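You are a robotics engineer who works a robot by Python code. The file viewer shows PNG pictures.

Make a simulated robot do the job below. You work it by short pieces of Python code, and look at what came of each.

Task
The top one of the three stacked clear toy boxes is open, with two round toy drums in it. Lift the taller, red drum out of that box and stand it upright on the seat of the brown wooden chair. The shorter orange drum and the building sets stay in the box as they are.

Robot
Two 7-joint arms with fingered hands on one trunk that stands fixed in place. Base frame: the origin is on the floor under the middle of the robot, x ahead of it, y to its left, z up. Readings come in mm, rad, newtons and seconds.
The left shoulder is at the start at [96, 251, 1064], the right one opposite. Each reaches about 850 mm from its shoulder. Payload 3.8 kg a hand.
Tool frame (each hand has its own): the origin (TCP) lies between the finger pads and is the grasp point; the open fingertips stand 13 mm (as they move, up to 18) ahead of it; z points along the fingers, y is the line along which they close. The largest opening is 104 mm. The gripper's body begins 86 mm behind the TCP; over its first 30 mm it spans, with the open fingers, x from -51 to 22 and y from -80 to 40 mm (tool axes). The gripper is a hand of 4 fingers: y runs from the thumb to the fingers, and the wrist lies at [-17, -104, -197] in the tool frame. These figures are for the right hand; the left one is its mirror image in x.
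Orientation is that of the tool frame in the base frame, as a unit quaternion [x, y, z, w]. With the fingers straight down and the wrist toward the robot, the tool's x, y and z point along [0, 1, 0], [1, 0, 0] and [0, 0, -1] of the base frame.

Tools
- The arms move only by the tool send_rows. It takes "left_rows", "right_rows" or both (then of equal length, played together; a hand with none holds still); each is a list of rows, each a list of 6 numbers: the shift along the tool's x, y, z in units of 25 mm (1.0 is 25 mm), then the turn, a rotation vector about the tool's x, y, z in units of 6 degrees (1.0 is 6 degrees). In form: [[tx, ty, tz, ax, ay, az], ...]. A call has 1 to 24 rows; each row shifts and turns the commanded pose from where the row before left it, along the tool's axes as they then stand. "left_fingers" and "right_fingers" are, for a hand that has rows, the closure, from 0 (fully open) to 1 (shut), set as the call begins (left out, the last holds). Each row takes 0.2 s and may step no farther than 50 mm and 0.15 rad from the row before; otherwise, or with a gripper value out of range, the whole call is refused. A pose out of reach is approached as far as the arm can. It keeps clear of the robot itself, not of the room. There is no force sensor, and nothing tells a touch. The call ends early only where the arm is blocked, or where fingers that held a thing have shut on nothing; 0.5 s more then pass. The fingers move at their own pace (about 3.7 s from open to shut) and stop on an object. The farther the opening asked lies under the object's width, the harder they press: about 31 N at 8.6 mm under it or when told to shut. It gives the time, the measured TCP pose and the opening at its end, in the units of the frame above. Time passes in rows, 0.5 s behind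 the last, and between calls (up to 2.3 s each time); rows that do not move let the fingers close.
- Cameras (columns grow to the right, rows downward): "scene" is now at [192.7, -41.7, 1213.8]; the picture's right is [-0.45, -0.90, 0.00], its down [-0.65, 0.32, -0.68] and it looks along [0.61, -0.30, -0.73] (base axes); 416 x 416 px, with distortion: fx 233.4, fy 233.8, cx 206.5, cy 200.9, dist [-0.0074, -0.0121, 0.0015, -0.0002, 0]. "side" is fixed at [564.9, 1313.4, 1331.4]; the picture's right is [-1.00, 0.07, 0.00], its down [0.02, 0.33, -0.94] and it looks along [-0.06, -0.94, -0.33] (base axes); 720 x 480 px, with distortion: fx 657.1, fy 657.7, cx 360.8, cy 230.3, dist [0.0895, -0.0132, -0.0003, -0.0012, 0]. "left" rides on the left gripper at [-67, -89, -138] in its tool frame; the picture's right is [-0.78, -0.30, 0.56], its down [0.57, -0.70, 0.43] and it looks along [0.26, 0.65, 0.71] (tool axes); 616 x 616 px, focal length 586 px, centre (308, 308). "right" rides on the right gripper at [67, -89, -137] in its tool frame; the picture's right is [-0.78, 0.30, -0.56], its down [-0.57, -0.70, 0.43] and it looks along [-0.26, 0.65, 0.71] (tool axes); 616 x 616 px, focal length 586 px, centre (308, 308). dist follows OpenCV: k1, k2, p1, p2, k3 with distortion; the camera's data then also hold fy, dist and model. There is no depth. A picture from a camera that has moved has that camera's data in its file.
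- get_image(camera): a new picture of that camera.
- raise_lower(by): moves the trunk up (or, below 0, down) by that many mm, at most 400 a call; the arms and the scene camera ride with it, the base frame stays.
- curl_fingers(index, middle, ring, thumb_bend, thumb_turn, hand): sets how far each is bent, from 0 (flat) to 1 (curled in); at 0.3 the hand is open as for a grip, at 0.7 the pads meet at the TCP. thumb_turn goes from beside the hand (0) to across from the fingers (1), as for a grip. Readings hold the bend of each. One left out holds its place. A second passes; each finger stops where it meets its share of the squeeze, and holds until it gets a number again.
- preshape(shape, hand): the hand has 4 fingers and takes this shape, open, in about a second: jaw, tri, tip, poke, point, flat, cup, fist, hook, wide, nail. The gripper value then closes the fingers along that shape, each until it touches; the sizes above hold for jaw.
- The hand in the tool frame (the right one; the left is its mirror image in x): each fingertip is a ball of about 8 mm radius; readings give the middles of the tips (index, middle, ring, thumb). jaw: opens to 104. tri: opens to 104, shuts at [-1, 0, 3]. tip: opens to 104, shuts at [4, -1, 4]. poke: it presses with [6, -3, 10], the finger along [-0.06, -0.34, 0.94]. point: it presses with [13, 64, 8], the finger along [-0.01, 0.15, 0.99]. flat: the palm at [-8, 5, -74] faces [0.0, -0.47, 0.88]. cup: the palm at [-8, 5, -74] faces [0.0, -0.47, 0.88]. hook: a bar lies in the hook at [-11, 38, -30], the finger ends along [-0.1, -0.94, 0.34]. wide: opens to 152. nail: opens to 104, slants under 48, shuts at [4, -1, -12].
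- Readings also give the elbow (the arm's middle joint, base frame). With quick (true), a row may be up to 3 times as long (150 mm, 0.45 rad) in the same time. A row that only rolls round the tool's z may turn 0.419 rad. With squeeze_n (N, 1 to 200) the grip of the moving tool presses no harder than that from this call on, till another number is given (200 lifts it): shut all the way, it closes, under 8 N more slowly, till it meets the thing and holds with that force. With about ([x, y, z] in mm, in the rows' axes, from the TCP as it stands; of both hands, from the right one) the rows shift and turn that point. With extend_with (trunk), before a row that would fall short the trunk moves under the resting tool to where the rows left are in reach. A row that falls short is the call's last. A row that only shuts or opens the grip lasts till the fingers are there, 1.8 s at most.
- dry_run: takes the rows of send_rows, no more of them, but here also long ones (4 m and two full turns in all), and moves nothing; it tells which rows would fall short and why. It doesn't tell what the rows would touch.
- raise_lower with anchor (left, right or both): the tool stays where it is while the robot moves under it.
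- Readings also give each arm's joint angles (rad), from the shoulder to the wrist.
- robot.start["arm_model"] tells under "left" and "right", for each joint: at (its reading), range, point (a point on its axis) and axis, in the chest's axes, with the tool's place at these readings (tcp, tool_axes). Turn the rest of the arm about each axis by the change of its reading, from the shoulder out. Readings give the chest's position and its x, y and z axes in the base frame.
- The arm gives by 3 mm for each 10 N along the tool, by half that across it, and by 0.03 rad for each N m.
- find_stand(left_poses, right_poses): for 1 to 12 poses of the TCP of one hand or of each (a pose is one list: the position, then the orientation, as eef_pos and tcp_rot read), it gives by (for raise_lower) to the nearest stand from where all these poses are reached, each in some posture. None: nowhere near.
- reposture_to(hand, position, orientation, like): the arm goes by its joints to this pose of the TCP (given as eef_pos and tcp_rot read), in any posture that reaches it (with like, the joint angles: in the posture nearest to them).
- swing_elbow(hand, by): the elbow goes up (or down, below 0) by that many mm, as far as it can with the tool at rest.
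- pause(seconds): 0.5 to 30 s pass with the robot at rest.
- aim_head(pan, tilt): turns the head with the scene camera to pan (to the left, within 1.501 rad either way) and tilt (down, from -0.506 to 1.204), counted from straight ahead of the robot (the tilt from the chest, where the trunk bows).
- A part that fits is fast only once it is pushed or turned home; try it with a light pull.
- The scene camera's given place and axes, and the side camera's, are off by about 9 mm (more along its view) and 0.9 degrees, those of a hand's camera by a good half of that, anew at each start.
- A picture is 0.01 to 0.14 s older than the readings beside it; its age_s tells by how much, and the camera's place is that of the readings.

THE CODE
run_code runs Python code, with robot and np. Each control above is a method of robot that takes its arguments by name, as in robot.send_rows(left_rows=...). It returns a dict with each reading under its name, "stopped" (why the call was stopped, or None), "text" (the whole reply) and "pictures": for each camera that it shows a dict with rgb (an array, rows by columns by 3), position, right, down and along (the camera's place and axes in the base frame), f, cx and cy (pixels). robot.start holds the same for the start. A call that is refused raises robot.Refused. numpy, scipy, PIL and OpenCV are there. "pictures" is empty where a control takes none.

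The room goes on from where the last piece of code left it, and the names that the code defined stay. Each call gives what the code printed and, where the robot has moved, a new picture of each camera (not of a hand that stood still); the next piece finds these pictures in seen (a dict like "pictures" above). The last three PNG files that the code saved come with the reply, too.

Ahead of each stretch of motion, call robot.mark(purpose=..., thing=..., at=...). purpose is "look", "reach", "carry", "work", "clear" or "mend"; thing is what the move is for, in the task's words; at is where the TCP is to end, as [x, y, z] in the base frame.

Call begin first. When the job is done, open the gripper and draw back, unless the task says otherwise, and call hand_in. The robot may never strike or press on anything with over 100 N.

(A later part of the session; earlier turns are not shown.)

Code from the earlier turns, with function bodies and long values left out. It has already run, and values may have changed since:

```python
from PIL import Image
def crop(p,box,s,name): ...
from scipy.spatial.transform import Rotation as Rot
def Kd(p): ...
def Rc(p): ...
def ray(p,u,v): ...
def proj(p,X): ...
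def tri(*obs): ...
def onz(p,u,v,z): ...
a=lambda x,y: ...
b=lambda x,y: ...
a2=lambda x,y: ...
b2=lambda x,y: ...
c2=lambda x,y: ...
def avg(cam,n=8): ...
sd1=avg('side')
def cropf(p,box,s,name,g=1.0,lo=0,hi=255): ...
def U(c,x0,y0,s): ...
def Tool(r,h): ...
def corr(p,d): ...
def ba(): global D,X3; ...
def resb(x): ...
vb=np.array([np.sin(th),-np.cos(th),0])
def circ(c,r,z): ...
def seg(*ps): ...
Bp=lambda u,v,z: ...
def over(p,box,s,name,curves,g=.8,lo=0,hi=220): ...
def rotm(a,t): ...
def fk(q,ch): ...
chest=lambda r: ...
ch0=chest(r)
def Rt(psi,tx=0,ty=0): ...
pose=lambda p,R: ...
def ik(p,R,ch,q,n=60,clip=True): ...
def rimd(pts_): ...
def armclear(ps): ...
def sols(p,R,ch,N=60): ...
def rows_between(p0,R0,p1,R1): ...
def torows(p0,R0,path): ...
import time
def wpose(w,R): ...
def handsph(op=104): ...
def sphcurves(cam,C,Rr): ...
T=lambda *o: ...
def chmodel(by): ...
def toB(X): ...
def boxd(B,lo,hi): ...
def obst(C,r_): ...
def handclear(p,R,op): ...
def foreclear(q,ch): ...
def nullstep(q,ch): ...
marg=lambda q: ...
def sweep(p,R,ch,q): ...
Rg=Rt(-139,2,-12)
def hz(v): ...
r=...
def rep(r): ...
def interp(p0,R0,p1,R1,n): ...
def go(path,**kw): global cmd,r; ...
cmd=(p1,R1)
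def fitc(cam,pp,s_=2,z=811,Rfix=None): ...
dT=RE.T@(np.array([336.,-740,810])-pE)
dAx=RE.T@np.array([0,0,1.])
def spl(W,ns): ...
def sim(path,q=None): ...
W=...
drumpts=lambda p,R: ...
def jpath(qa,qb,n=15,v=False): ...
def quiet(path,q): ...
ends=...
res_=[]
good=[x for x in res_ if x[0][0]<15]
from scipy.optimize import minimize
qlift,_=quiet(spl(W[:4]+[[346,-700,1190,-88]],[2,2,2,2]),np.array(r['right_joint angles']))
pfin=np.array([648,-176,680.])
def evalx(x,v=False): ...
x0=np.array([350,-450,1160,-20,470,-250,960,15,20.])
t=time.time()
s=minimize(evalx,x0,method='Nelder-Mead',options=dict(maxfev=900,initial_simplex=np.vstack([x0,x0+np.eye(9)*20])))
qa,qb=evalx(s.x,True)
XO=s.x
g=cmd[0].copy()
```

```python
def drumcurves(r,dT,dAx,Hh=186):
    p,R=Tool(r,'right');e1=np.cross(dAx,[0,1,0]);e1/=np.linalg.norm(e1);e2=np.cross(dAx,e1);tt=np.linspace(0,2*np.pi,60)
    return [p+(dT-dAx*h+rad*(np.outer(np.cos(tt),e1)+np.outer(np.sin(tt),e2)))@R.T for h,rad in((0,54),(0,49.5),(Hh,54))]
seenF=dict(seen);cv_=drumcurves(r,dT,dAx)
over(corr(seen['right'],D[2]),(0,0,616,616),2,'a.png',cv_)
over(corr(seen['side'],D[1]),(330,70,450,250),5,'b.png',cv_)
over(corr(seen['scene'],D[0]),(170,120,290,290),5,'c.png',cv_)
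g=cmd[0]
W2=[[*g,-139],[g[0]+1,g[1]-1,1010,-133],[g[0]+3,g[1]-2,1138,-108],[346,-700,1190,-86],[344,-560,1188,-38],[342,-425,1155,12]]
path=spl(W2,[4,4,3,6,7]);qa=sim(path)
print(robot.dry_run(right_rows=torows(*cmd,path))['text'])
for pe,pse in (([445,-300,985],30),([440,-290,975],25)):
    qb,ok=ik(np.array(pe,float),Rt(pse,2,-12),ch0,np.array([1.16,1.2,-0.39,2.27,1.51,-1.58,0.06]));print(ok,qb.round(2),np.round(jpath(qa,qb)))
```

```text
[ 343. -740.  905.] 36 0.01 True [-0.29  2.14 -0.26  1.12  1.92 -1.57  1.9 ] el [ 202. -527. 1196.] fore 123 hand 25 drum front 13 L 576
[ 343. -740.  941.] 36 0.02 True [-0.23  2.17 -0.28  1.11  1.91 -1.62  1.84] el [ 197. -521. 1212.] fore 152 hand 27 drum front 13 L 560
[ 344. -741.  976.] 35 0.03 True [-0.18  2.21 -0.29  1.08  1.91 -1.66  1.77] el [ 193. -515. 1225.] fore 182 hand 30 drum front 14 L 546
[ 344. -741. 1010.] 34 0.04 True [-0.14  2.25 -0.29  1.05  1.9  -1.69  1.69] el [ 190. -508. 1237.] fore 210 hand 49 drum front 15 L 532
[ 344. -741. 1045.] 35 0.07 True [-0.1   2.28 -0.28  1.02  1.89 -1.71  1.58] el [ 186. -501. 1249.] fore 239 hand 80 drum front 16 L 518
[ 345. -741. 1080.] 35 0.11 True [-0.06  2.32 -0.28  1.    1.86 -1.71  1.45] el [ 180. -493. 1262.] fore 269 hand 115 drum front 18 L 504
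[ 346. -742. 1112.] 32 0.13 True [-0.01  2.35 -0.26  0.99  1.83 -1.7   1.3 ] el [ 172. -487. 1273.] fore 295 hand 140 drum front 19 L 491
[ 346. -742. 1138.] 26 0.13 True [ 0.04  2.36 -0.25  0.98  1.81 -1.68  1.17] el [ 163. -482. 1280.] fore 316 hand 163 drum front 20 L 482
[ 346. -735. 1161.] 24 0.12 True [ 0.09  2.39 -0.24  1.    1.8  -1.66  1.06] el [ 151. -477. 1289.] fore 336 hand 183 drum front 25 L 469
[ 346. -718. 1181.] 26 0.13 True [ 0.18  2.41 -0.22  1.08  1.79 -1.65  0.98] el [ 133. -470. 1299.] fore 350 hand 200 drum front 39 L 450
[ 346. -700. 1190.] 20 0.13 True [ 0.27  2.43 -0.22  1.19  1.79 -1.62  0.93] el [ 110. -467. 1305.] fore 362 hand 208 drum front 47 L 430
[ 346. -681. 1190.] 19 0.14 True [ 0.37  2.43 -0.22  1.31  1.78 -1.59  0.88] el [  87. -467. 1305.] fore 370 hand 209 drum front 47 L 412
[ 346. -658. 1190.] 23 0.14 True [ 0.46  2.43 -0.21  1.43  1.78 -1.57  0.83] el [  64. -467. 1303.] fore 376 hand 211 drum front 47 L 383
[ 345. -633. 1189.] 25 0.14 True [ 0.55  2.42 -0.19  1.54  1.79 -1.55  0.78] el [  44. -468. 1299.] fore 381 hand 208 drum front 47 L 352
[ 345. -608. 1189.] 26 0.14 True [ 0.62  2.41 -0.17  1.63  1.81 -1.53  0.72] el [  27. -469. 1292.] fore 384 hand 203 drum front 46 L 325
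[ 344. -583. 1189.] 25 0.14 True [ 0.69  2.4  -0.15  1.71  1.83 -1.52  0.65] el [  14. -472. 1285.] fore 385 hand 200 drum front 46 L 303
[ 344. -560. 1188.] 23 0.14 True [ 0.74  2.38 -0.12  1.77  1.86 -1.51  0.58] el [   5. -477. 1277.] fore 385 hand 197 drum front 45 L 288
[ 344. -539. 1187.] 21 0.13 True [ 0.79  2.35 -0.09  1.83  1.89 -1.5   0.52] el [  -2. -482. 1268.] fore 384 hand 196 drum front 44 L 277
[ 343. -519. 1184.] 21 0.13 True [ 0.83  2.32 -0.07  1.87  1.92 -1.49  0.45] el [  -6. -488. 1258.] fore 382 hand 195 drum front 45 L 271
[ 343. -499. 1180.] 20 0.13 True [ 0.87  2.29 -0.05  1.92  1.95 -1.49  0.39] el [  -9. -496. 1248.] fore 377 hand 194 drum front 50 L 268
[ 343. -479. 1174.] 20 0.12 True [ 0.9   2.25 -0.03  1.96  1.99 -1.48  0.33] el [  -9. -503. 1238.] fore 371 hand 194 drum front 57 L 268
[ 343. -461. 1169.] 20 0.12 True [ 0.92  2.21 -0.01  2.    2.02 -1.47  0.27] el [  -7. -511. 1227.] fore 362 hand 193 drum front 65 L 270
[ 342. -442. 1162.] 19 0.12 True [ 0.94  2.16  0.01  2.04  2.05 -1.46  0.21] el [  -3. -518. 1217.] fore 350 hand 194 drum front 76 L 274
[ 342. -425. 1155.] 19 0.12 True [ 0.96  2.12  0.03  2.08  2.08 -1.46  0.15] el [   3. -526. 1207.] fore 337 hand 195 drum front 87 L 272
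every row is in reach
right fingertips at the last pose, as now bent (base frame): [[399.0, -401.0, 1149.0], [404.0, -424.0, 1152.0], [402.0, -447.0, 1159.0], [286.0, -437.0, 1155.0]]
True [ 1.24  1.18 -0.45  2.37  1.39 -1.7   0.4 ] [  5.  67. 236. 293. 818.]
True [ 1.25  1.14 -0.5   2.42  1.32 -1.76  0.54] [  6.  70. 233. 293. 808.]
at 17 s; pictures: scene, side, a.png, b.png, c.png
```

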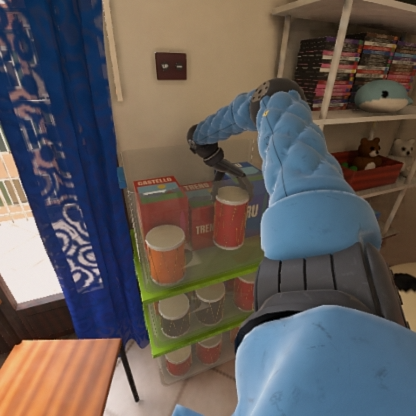

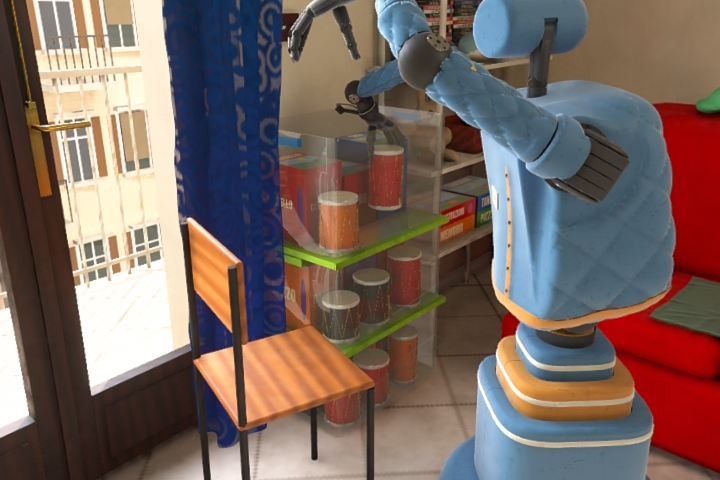

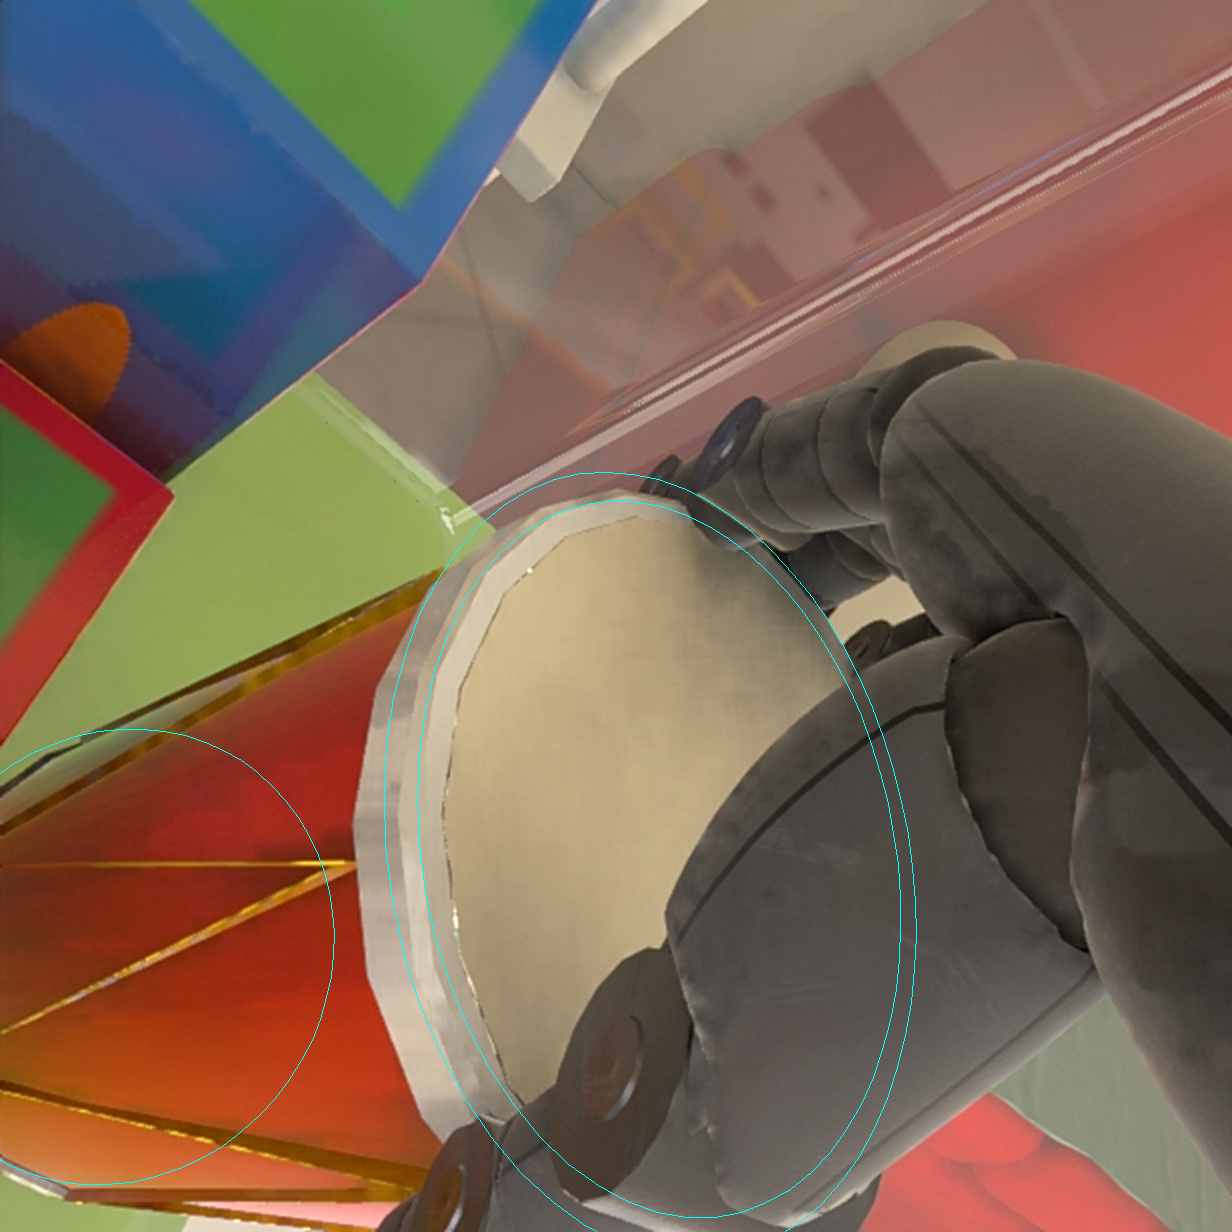

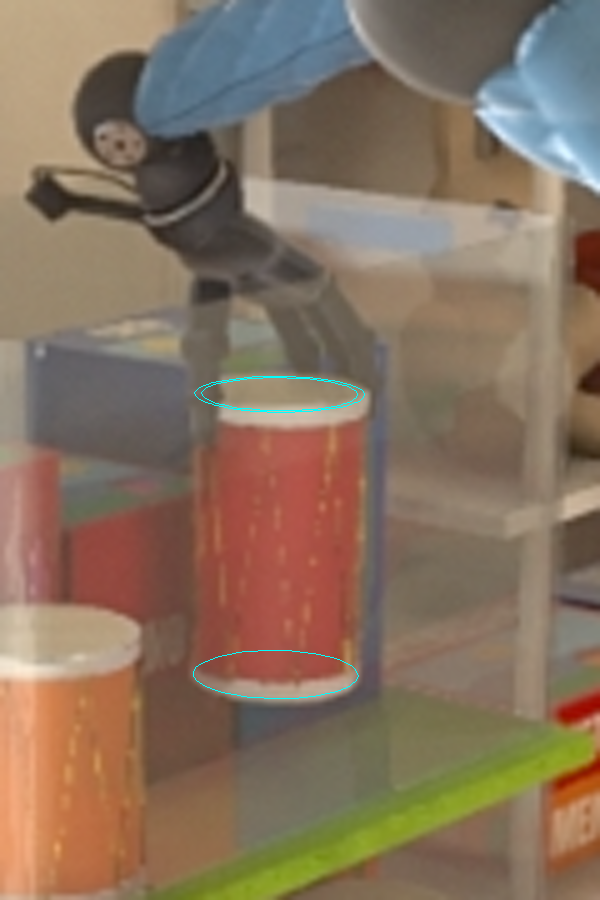

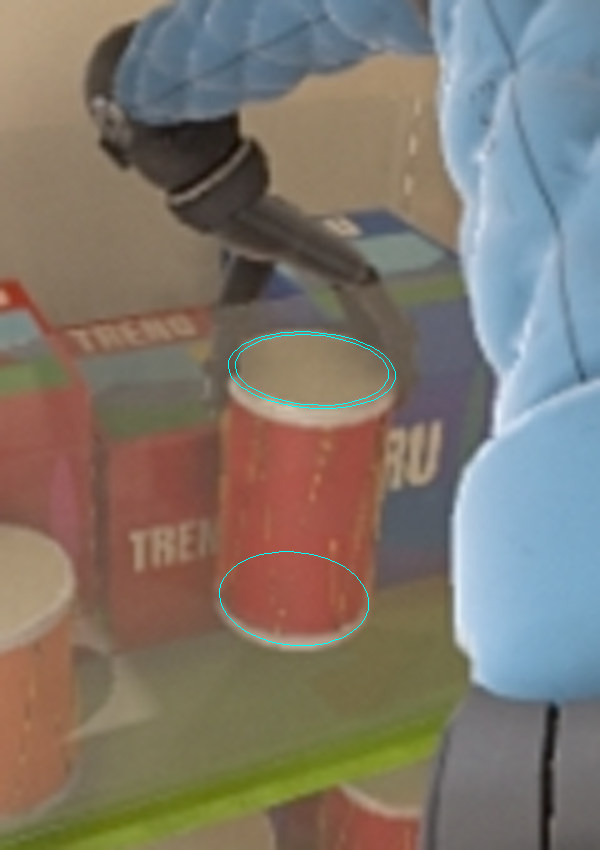

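```python
W2=[[*g,-139],[g[0]+3,g[1]-2,1010,-133],[g[0]+5,g[1]-3,1138,-108],[348,-700,1190,-86],[345,-560,1188,-38],[342,-425,1155,12]]
path=spl(W2,[4,4,3,6,7])
go(path);rG=r
qa=np.array(r['right_joint angles'])
for pe,pse in (([445,-300,985],30),([440,-290,975],25)):
    qb,ok=ik(np.array(pe,float),Rt(pse,2,-12),ch0,np.array([1.16,1.2,-0.39,2.27,1.51,-1.58,0.06]));print(ok,qb.round(2),np.round(jpath(qa,qb)))
print(robot.dry_run(right_rows=torows(*cmd,spl([[342,-425,1155,12],[440,-295,980,20],[570,-200,800,20],[648,-176,680,20],[648,-176,610,20]],[6,6,5,2])))['text'])
```

```text
stopped None t 22.4
right_eef_pos [341.0, -426.2, 1155.0]
right_tcp_rot [0.624, 0.775, -0.079, 0.069]
right_opening 98.1
right_shape wide
right_bend [0.31, 0.3, 0.34, 0.37, 0.98]
right_fingertips [[11.9, 61.4, 1.4], [-10.7, 60.2, 5.1], [-34.3, 54.4, 0.8], [-0.1, -58.0, 1.3]]
right_joint angles [0.955, 2.019, 0.11, 2.075, 2.032, -1.562, 0.201]
right_elbow [20.4, -539.4, 1188.5]
right joints allow a turn about the tool's z of [2.094, -2.094]
trunk travel left (down, up) [-218.0, 538.0]
chest position [79.4, -1.1, 1067.5]
chest axes [[0.9782, 0.0003, -0.2077], [0.0, 1.0, 0.0017], [0.2077, -0.0017, 0.9782]]
fore 309 {'front': 193, 'back': 477, 'endL': 198, 'gru': 462, 'tre': 428, 'cas': 366, 'orange': 379}
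err [-1.  -1.2  0. ] [0.12 0.12 0.31]
True [ 1.24  1.18 -0.45  2.37  1.39 -1.7   0.4 ] [  4.  67. 236. 290. 818.]
True [ 1.25  1.14 -0.5   2.42  1.32 -1.76  0.54] [  5.  70. 233. 290. 808.]
right hand would fall short: row 15, 16, 17, 18, 19 (row 15: joint 1, 2 at its end (1 is at the shoulder); short by 18.0 mm and 0.0 rad; another posture of the arm reaches the last pose; with extend_with the robot looks for a place from which the rows are in reach)
right fingertips at the last pose, as now bent (base frame): [[702.0, -144.0, 605.0], [708.0, -167.0, 606.0], [710.0, -189.0, 615.0], [594.0, -196.0, 611.0]]
at 22 s; pictures: scene, right, side
```

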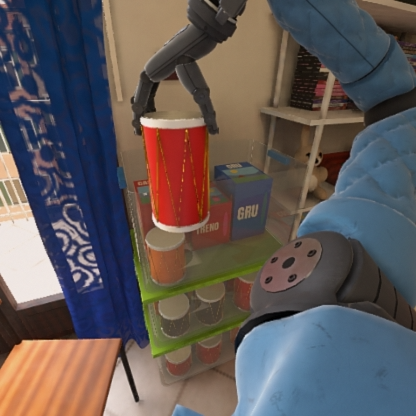

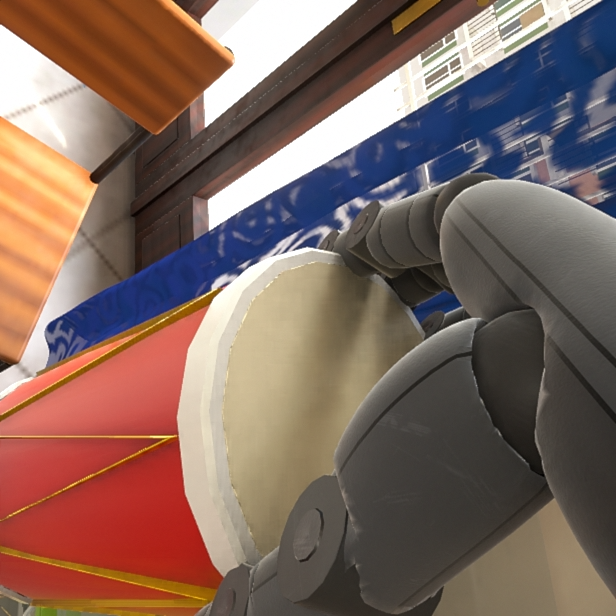

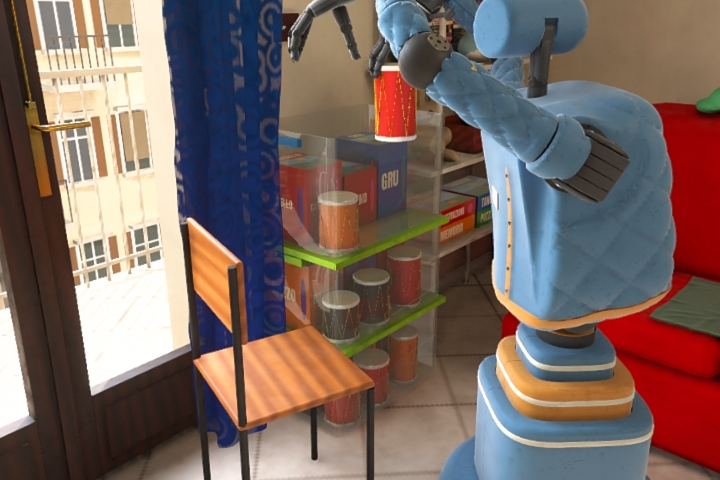

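```python
scG=avg('scene',3);sdG=avg('side',3);rcG=avg('right',2)
robot.mark(purpose='carry',thing='red drum',at=[648,-176,610])
r=robot.aim_head(pan=-0.463,tilt=0.7)
pe=np.array([445,-300,985.]);Re=Rt(30,2,-12)
qb,ok=ik(pe,Re,ch0,np.array([1.16,1.2,-0.39,2.27,1.51,-1.58,0.06]))
r=robot.reposture_to(hand='right',position=pe.tolist(),orientation=Rot.from_matrix(Re).as_quat().tolist(),like=qb.tolist());rep(r);cmd=(pe,Re);rH=r
path=spl([[*pe,30],[565,-205,810,30],[648,-176,680,30],[648,-176,610,30]],[6,5,2]);sim(path)
print(robot.dry_run(right_rows=torows(*cmd,path))['text'])
```

```text
stopped None t 26.4
right_eef_pos [445.9, -299.3, 984.8]
right_tcp_rot [0.497, 0.861, -0.068, 0.08]
right_opening 99.7
right_shape wide
right_bend [0.33, 0.3, 0.34, 0.37, 0.98]
right_fingertips [[11.2, 58.1, 0.7], [-10.7, 60.2, 5.1], [-34.3, 54.4, 0.8], [0.1, -58.8, 0.8]]
right_joint angles [1.241, 1.169, -0.445, 2.379, 1.393, -1.716, 0.41]
right_elbow [227.2, -542.2, 1019.4]
trunk travel left (down, up) [-218.0, 538.0]
chest position [80.8, -2.0, 1068.1]
chest axes [[0.9783, 0.0003, -0.2072], [0.0, 1.0, 0.0015], [0.2072, -0.0015, 0.9783]]
fore 85 {'front': 161, 'back': 484, 'endL': 161, 'gru': 501, 'tre': 413, 'cas': 318, 'orange': 284}
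[ 467. -279.  954.] 43 0.0 True [ 1.2   1.09 -0.54  2.36  1.24 -1.68  0.42] el [ 248. -529.  996.] fore 72 hand 175 drum front 135 L 238
[ 487. -260.  924.] 41 0.0 True [ 1.17  1.01 -0.62  2.32  1.11 -1.65  0.43] el [ 264. -515.  977.] fore 68 hand 183 drum front 152 L 225
[ 508. -243.  895.] 40 0.0 True [ 1.13  0.94 -0.69  2.27  1.   -1.62  0.42] el [ 276. -500.  958.] fore 71 hand 191 drum front 170 L 217
[ 528. -228.  866.] 38 0.0 True [ 1.11  0.87 -0.76  2.2   0.89 -1.57  0.41] el [ 285. -485.  942.] fore 75 hand 194 drum front 187 L 217
[ 547. -215.  838.] 36 0.0 True [ 1.08  0.82 -0.81  2.13  0.81 -1.52  0.39] el [ 292. -471.  928.] fore 80 hand 199 drum front 202 L 224
[ 565. -205.  810.] 35 0.0 True [ 1.06  0.76 -0.85  2.04  0.75 -1.45  0.37] el [ 296. -458.  915.] fore 86 hand 205 drum front 215 L 237
[ 585. -197.  784.] 34 0.0 True [ 1.04  0.71 -0.88  1.94  0.69 -1.39  0.34] el [ 302. -444.  905.] fore 91 hand 209 drum front 229 L 253
[ 607. -189.  759.] 34 0.0 True [ 1.04  0.65 -0.91  1.82  0.66 -1.32  0.31] el [ 310. -429.  896.] fore 97 hand 217 drum front 244 L 271
[ 627. -182.  735.] 33 0.0 True [ 1.04  0.6  -0.94  1.7   0.63 -1.25  0.27] el [ 316. -413.  889.] fore 104 hand 224 drum front 258 L 285
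[ 642. -178.  709.] 30 0.0 True [ 1.03  0.55 -0.96  1.59  0.6  -1.17  0.24] el [ 320. -399.  882.] fore 111 hand 231 drum front 269 L 304
[ 648. -176.  680.] 29 0.0 True [ 1.01  0.52 -0.97  1.51  0.58 -1.1   0.23] el [ 318. -391.  873.] fore 118 hand 233 drum front 273 L 329
[ 648. -176.  647.] 33 0.0 True [ 0.97  0.5  -0.99  1.44  0.54 -1.02  0.22] el [ 313. -384.  862.] fore 127 hand 233 drum front 273 L 359
[ 648. -176.  610.] 37 0.0 True [ 0.94  0.47 -1.01  1.34  0.51 -0.93  0.22] el [ 309. -373.  852.] fore 138 hand 233 drum front 273 L 394
every row is in reach
right fingertips at the last pose, as now bent (base frame): [[693.0, -137.0, 605.0], [706.0, -157.0, 605.0], [712.0, -178.0, 614.0], [597.0, -206.0, 611.0]]
at 26 s; pictures: scene, right, side
```

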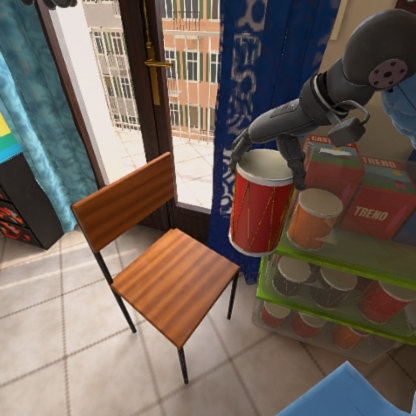

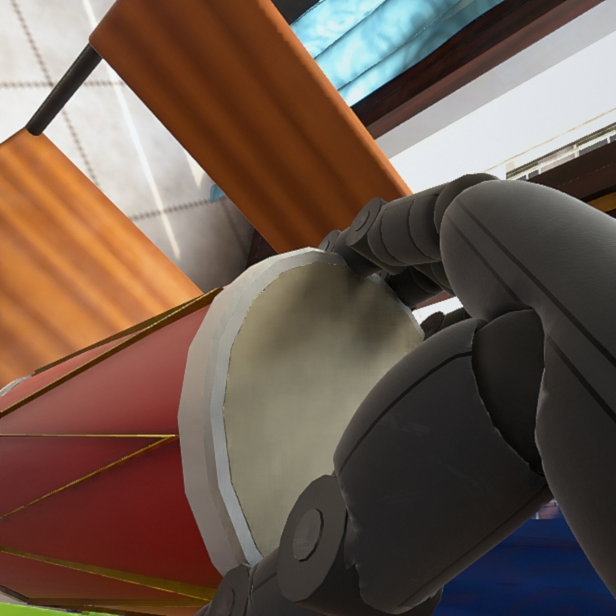

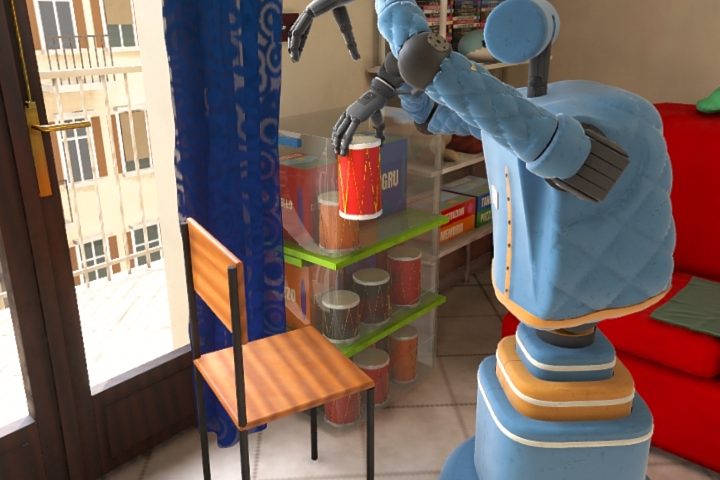

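```python
scH=avg('scene',4);sdH=avg('side',4)
seat=[X3['seat_ff'],X3['seat_fn'],X3['seat_bn']];seat.append(seat[0]+seat[2]-seat[1]);print(np.mean(seat,0))
seatc=seg(*seat,seat[0])
over(corr(scG,D[0]),(120,80,240,250),6,'a.png',drumcurves(rG,dT,dAx),1,0,255)
over(corr(scH,D[0]),(100,130,320,360),5,'b.png',drumcurves(rH,dT,dAx)+[seatc],1,0,255)
over(corr(sdH,D[1]),(320,110,400,230),8,'c.png',drumcurves(rH,dT,dAx),1,0,255)
```

```text
[ 660.83955132 -172.42206517  445.11993317]
at 26 s; pictures: a.png, b.png, c.png
```

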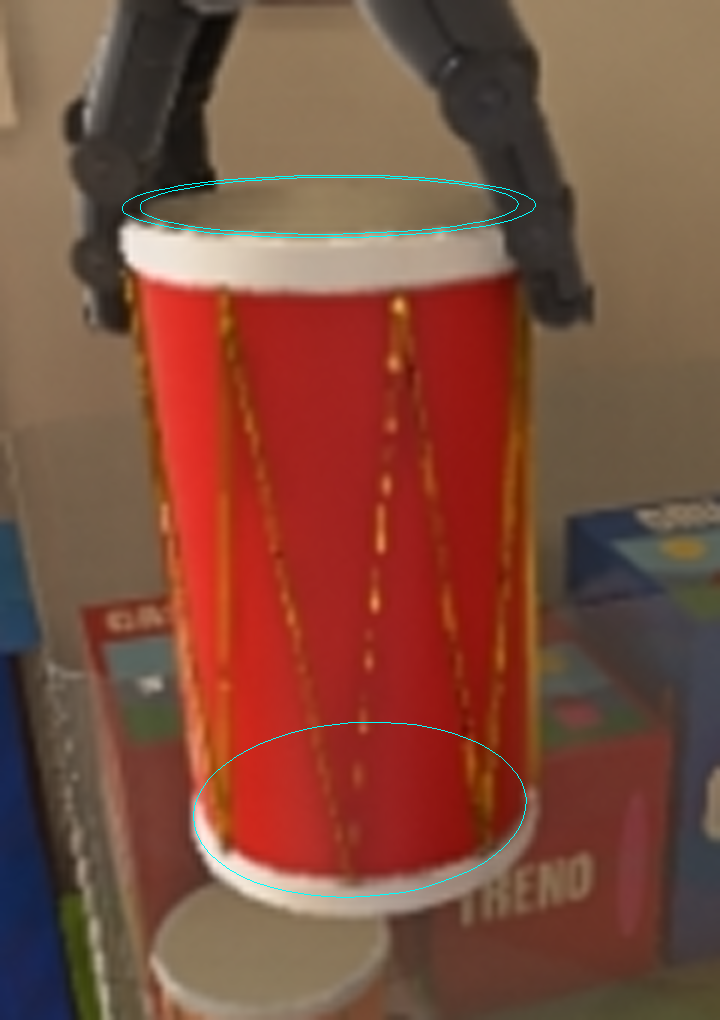

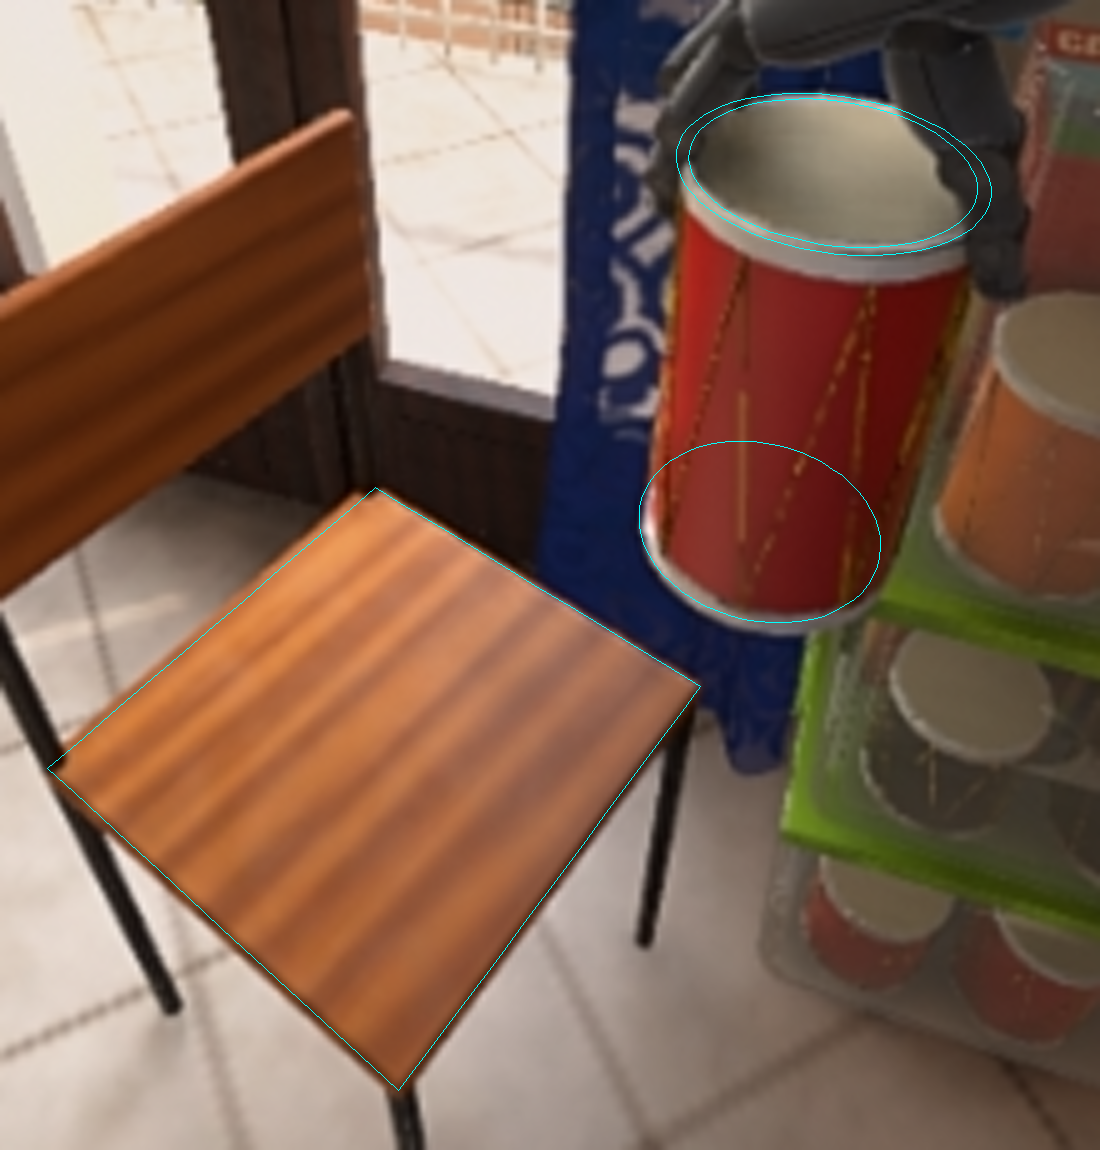

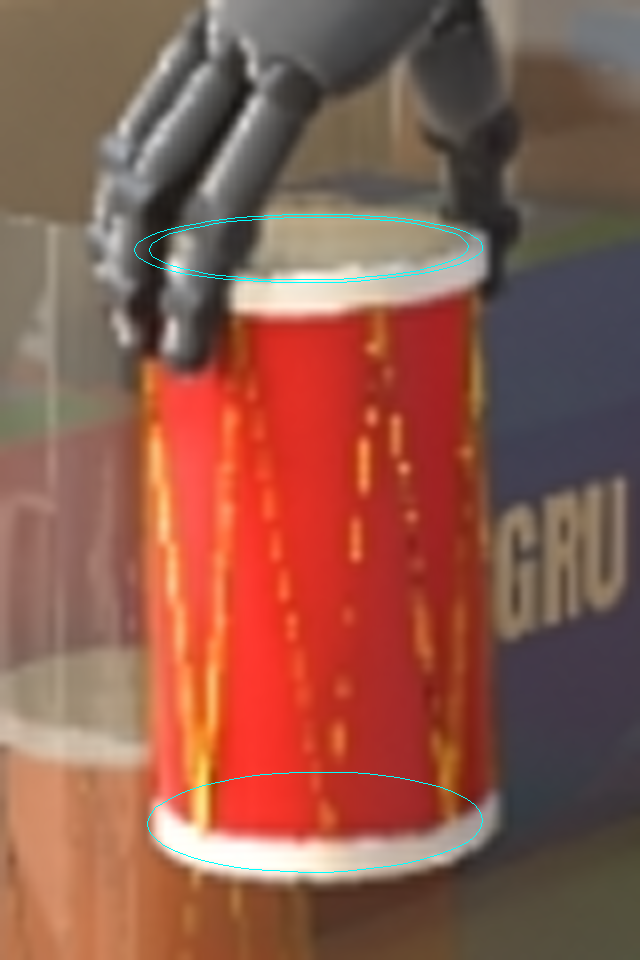

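```python
robot.mark(purpose='carry',thing='red drum',at=[646,-176,615])
path=spl([[*pe,30],[465,-280,957,30],[565,-205,810,30],[640,-178,695,30],[646,-176,650,30],[646,-176,632,30]],[2,5,4,2,2])
go(path);rI=r
scI=avg('scene',4);sdI=avg('side',4)
p,R=Tool(r,'right');cb=p+R@(dT-dAx*189);print(cb)
cv_=drumcurves(rI,dT,dAx,189)+[seatc,circ(cb,54,447)]
over(corr(scI,D[0]),(100,180,280,360),6,'b.png',cv_,1,0,255)
over(corr(sdI,D[1]),(190,230,390,440),5,'c.png',cv_,1,0,255)
```

```text
stopped None t 29.9
right_eef_pos [643.7, -175.2, 631.9]
right_tcp_rot [0.497, 0.861, -0.068, 0.079]
right_opening 99.5
right_shape wide
right_bend [0.33, 0.3, 0.34, 0.37, 0.98]
right_fingertips [[11.2, 58.1, 0.7], [-10.7, 60.2, 5.1], [-34.1, 53.7, 1.6], [0.6, -57.5, 0.6]]
right_joint angles [0.953, 0.499, -1.002, 1.436, 0.524, -1.0, 0.243]
right_elbow [306.8, -383.1, 858.7]
right joints allow a turn about the tool's z of [2.094, -1.222]
trunk travel left (down, up) [-218.0, 538.0]
chest position [81.8, -1.8, 1065.9]
chest axes [[0.978, 0.0002, -0.2086], [0.0, 1.0, 0.0009], [0.2086, -0.0009, 0.978]]
fore 131 {'front': 233, 'back': 524, 'endL': 233, 'gru': 618, 'tre': 471, 'cas': 357, 'orange': 290}
err [-2.3  0.8 -0.1] [ 0.09  0.31 -0.02]
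[ 648.39644957 -175.77669289  463.45208287]
at 30 s; pictures: scene, right, side, b.png, c.png
```

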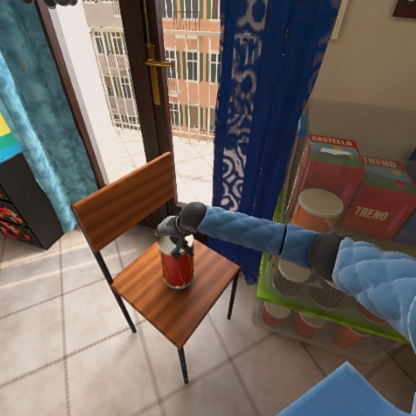

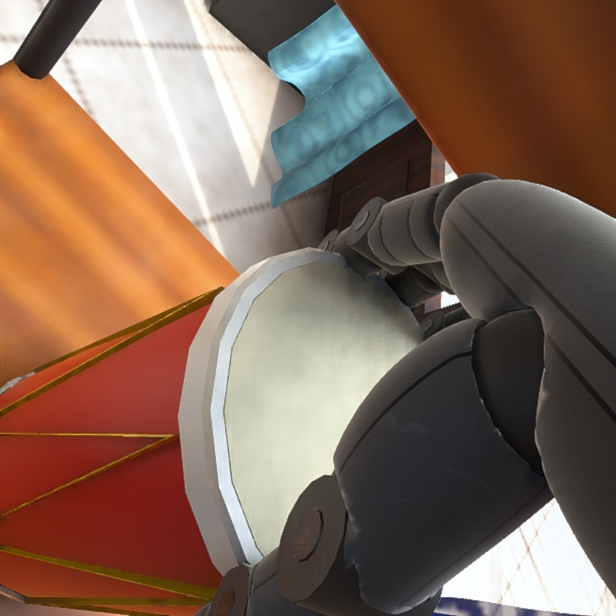

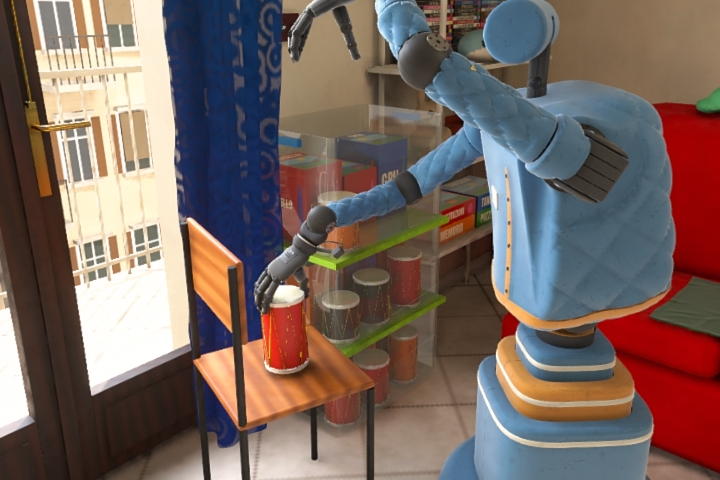

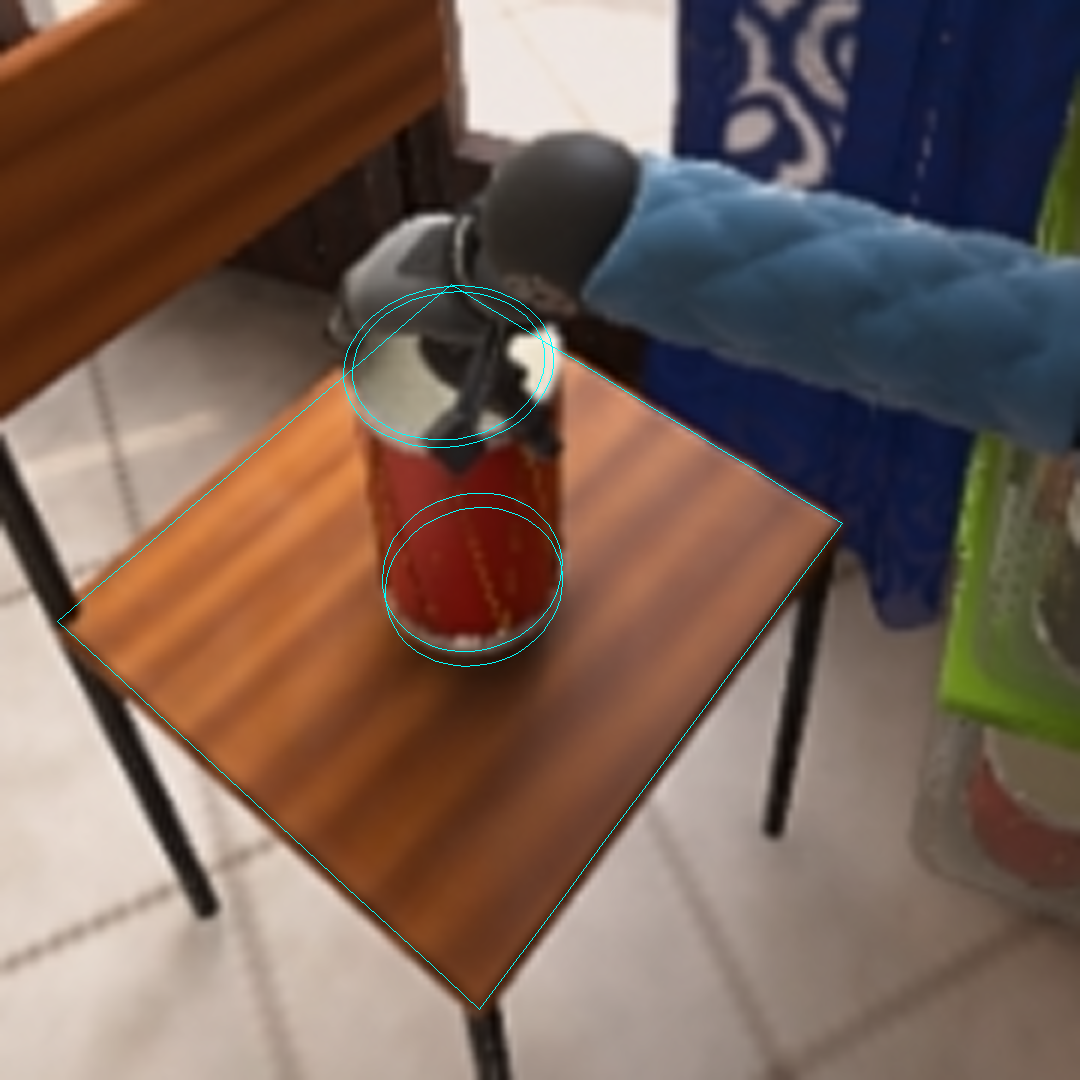

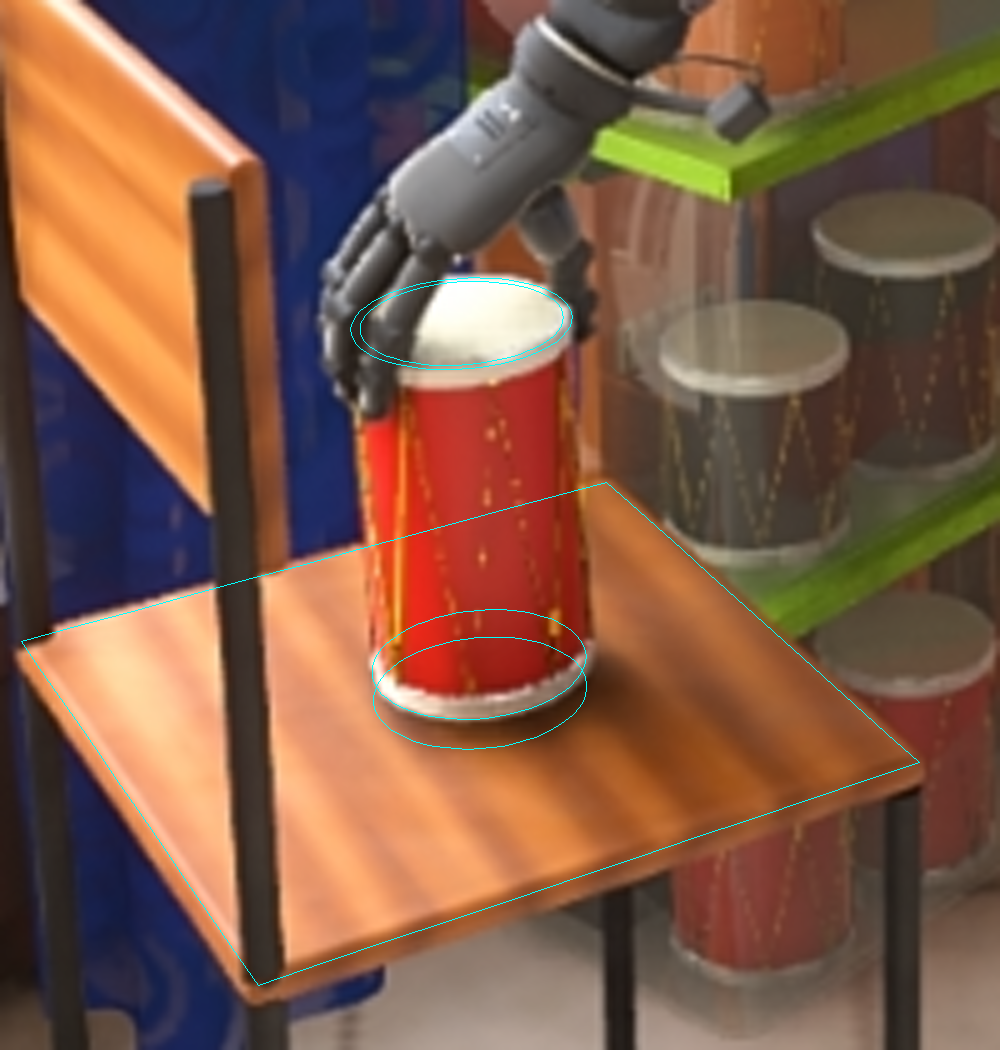

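```python
g=cmd[0].copy();Rp=cmd[1]
go([(g-[0,0,dz],Rp) for dz in (6,11,14.5,17)]);rJ=r
sdJ=avg('side',4);rcJ=avg('right',2)
a_=cropf(sdI,(245,270,325,390),6,'c.png',1,0,255);b_=cropf(sdJ,(245,270,325,390),6,'c.png',1,0,255)
Image.fromarray(np.hstack([a_,b_])).save('c.png')
```

```text
stopped None t 31.2
right_eef_pos [646.2, -175.2, 621.9]
right_tcp_rot [0.497, 0.861, -0.065, 0.084]
right_opening 99.5
right_shape wide
right_bend [0.33, 0.3, 0.34, 0.37, 0.98]
right_fingertips [[11.2, 58.1, 0.7], [-10.7, 60.2, 5.1], [-33.9, 53.9, 1.3], [-0.2, -58.8, 0.6]]
right_joint angles [0.941, 0.489, -1.004, 1.405, 0.504, -0.965, 0.239]
right_elbow [308.6, -380.7, 856.6]
right joints allow a turn about the tool's z of [1.92, -1.222]
trunk travel left (down, up) [-218.0, 538.0]
chest position [80.8, -0.1, 1066.7]
chest axes [[0.9782, 0.0001, -0.2075], [0.0, 1.0, 0.0006], [0.2075, -0.0006, 0.9782]]
fore 136 {'front': 233, 'back': 524, 'endL': 233, 'gru': 618, 'tre': 471, 'cas': 356, 'orange': 288}
err [0.2 0.8 6.9] [ 0.1  -0.35  0.05]
at 31 s; pictures: scene, right, side, c.png
```

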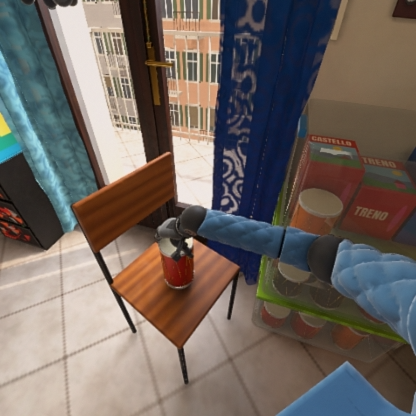

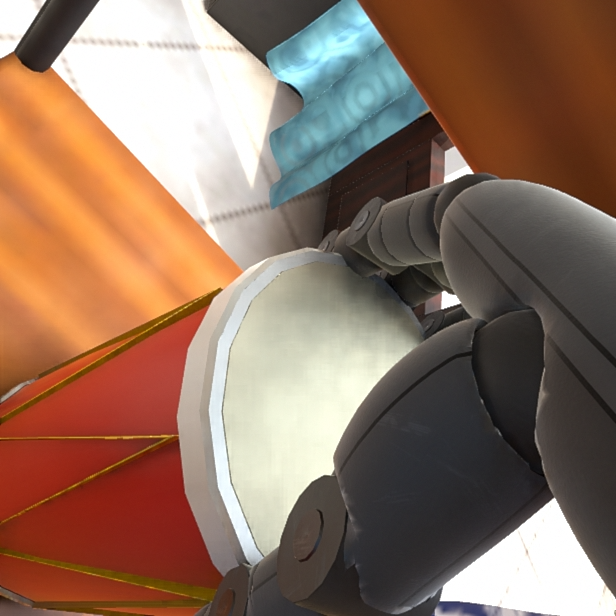

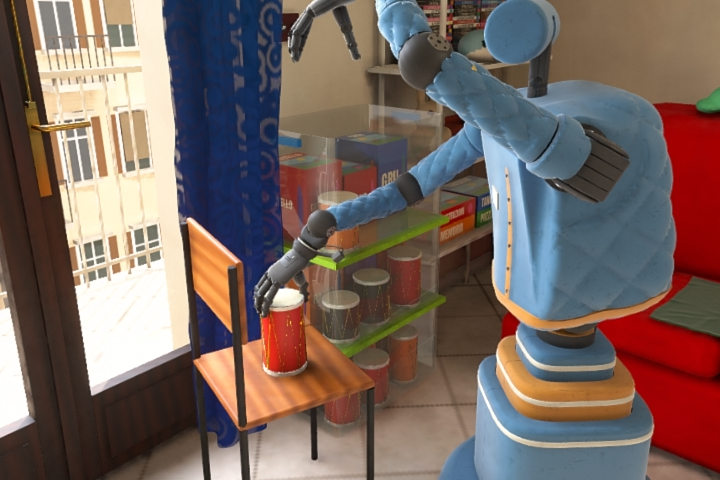

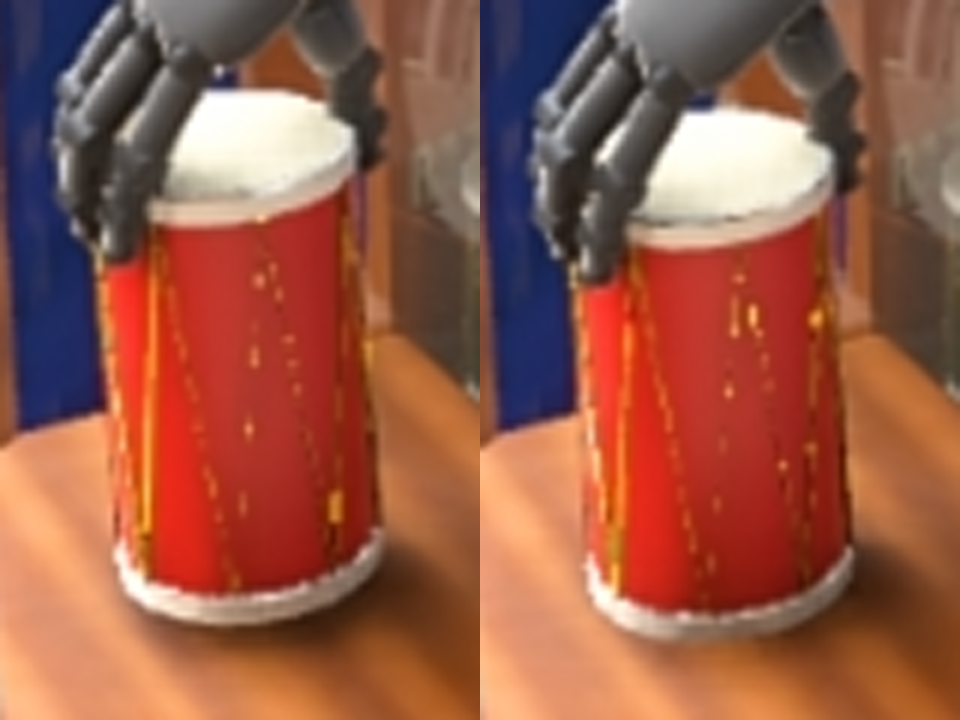

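```python
g=cmd[0].copy();pend=np.array([530,-225,860.])
robot.mark(purpose='clear',thing='red drum',at=pend.tolist())
go([(g+[0,0,5.5],Rp)]*6,right_fingers=0.0)
if r['right_opening']<135: go([cmd],right_fingers=0.0)
if r['right_opening']>135 and r['stopped'] is None:
    g=cmd[0].copy()
    go(spl([[*g,30],[g[0],g[1],g[2]+12,30],[g[0]-2,g[1]-1,g[2]+60,30],[600,-196,780,30],[540,-221,850,30],[*pend,30]],[1,2,3,3,1]))
```

```text
stopped None t 33.3
right_eef_pos [646.0, -176.2, 621.0]
right_tcp_rot [0.497, 0.861, -0.068, 0.079]
right_opening 152.0
right_shape wide
right_bend [0.14, 0.16, 0.12, 0.0, 0.96]
right_fingertips [[14.9, 83.0, -14.6], [-11.2, 84.1, -13.5], [-36.3, 84.0, -16.9], [0.2, -84.3, -14.3]]
right_joint angles [0.942, 0.492, -1.002, 1.405, 0.517, -0.972, 0.234]
right_elbow [307.7, -379.5, 855.0]
right joints allow a turn about the tool's z of [1.92, -1.222]
trunk travel left (down, up) [-218.0, 538.0]
chest position [81.4, -1.0, 1067.6]
chest axes [[0.978, 0.0002, -0.2086], [0.0, 1.0, 0.0009], [0.2086, -0.0009, 0.978]]
fore 134 {'front': 233, 'back': 523, 'endL': 233, 'gru': 618, 'tre': 470, 'cas': 355, 'orange': 288}
err [ 0.  -0.2  0.5] [ 0.09  0.31 -0.02]
stopped None t 35.7
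right_eef_pos [531.2, -224.3, 862.6]
right_tcp_rot [0.497, 0.861, -0.067, 0.081]
right_opening 152.0
right_shape wide
right_bend [0.14, 0.16, 0.12, 0.0, 0.96]
right_fingertips [[14.9, 83.0, -14.6], [-11.2, 84.1, -13.5], [-36.3, 84.0, -16.9], [0.2, -84.3, -14.3]]
right_joint angles [1.107, 0.86, -0.757, 2.206, 0.885, -1.58, 0.415]
right_elbow [288.9, -483.9, 937.4]
right joints allow a turn about the tool's z of [2.269, -3.491]
trunk travel left (down, up) [-218.0, 538.0]
chest position [81.3, -1.3, 1067.1]
chest axes [[0.9779, 0.0003, -0.2089], [0.0, 1.0, 0.0011], [0.2089, -0.0011, 0.9779]]
fore 76 {'front': 195, 'back': 522, 'endL': 195, 'gru': 564, 'tre': 437, 'cas': 346, 'orange': 267}
err [1.2 0.7 2.6] [0.08 0.06 0.01]
at 36 s; pictures: scene, right, side
```

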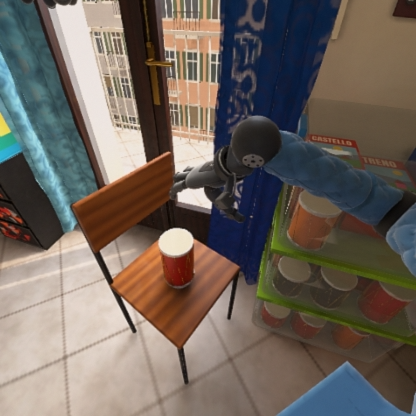

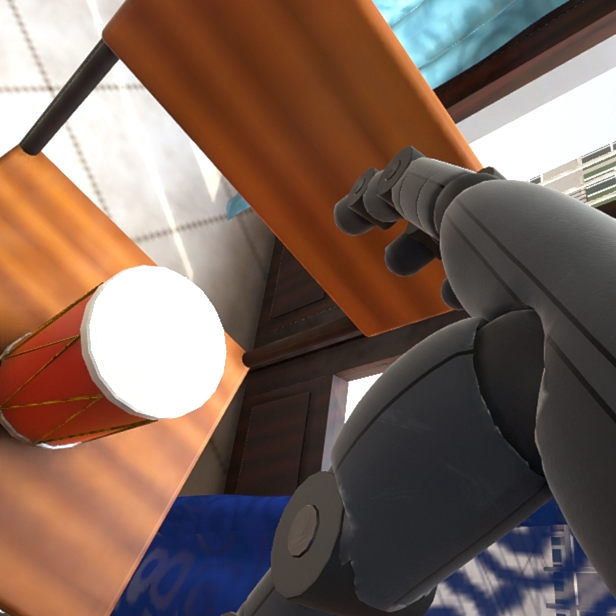

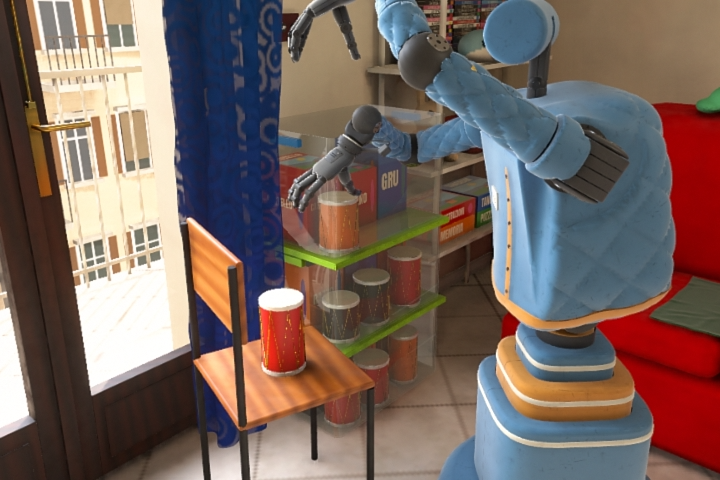

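```python
sdK=avg('side',6)
box=(170,90,460,480)
a_=cropf(sd1,box,2,'c.png');b_=cropf(sdK,box,2,'c.png');d_=np.clip(np.abs(a_.astype(int)-b_)*4,0,255).astype(np.uint8)
Image.fromarray(np.hstack([a_,b_,d_])).save('c.png')
```

```text
at 36 s; pictures: c.png
```

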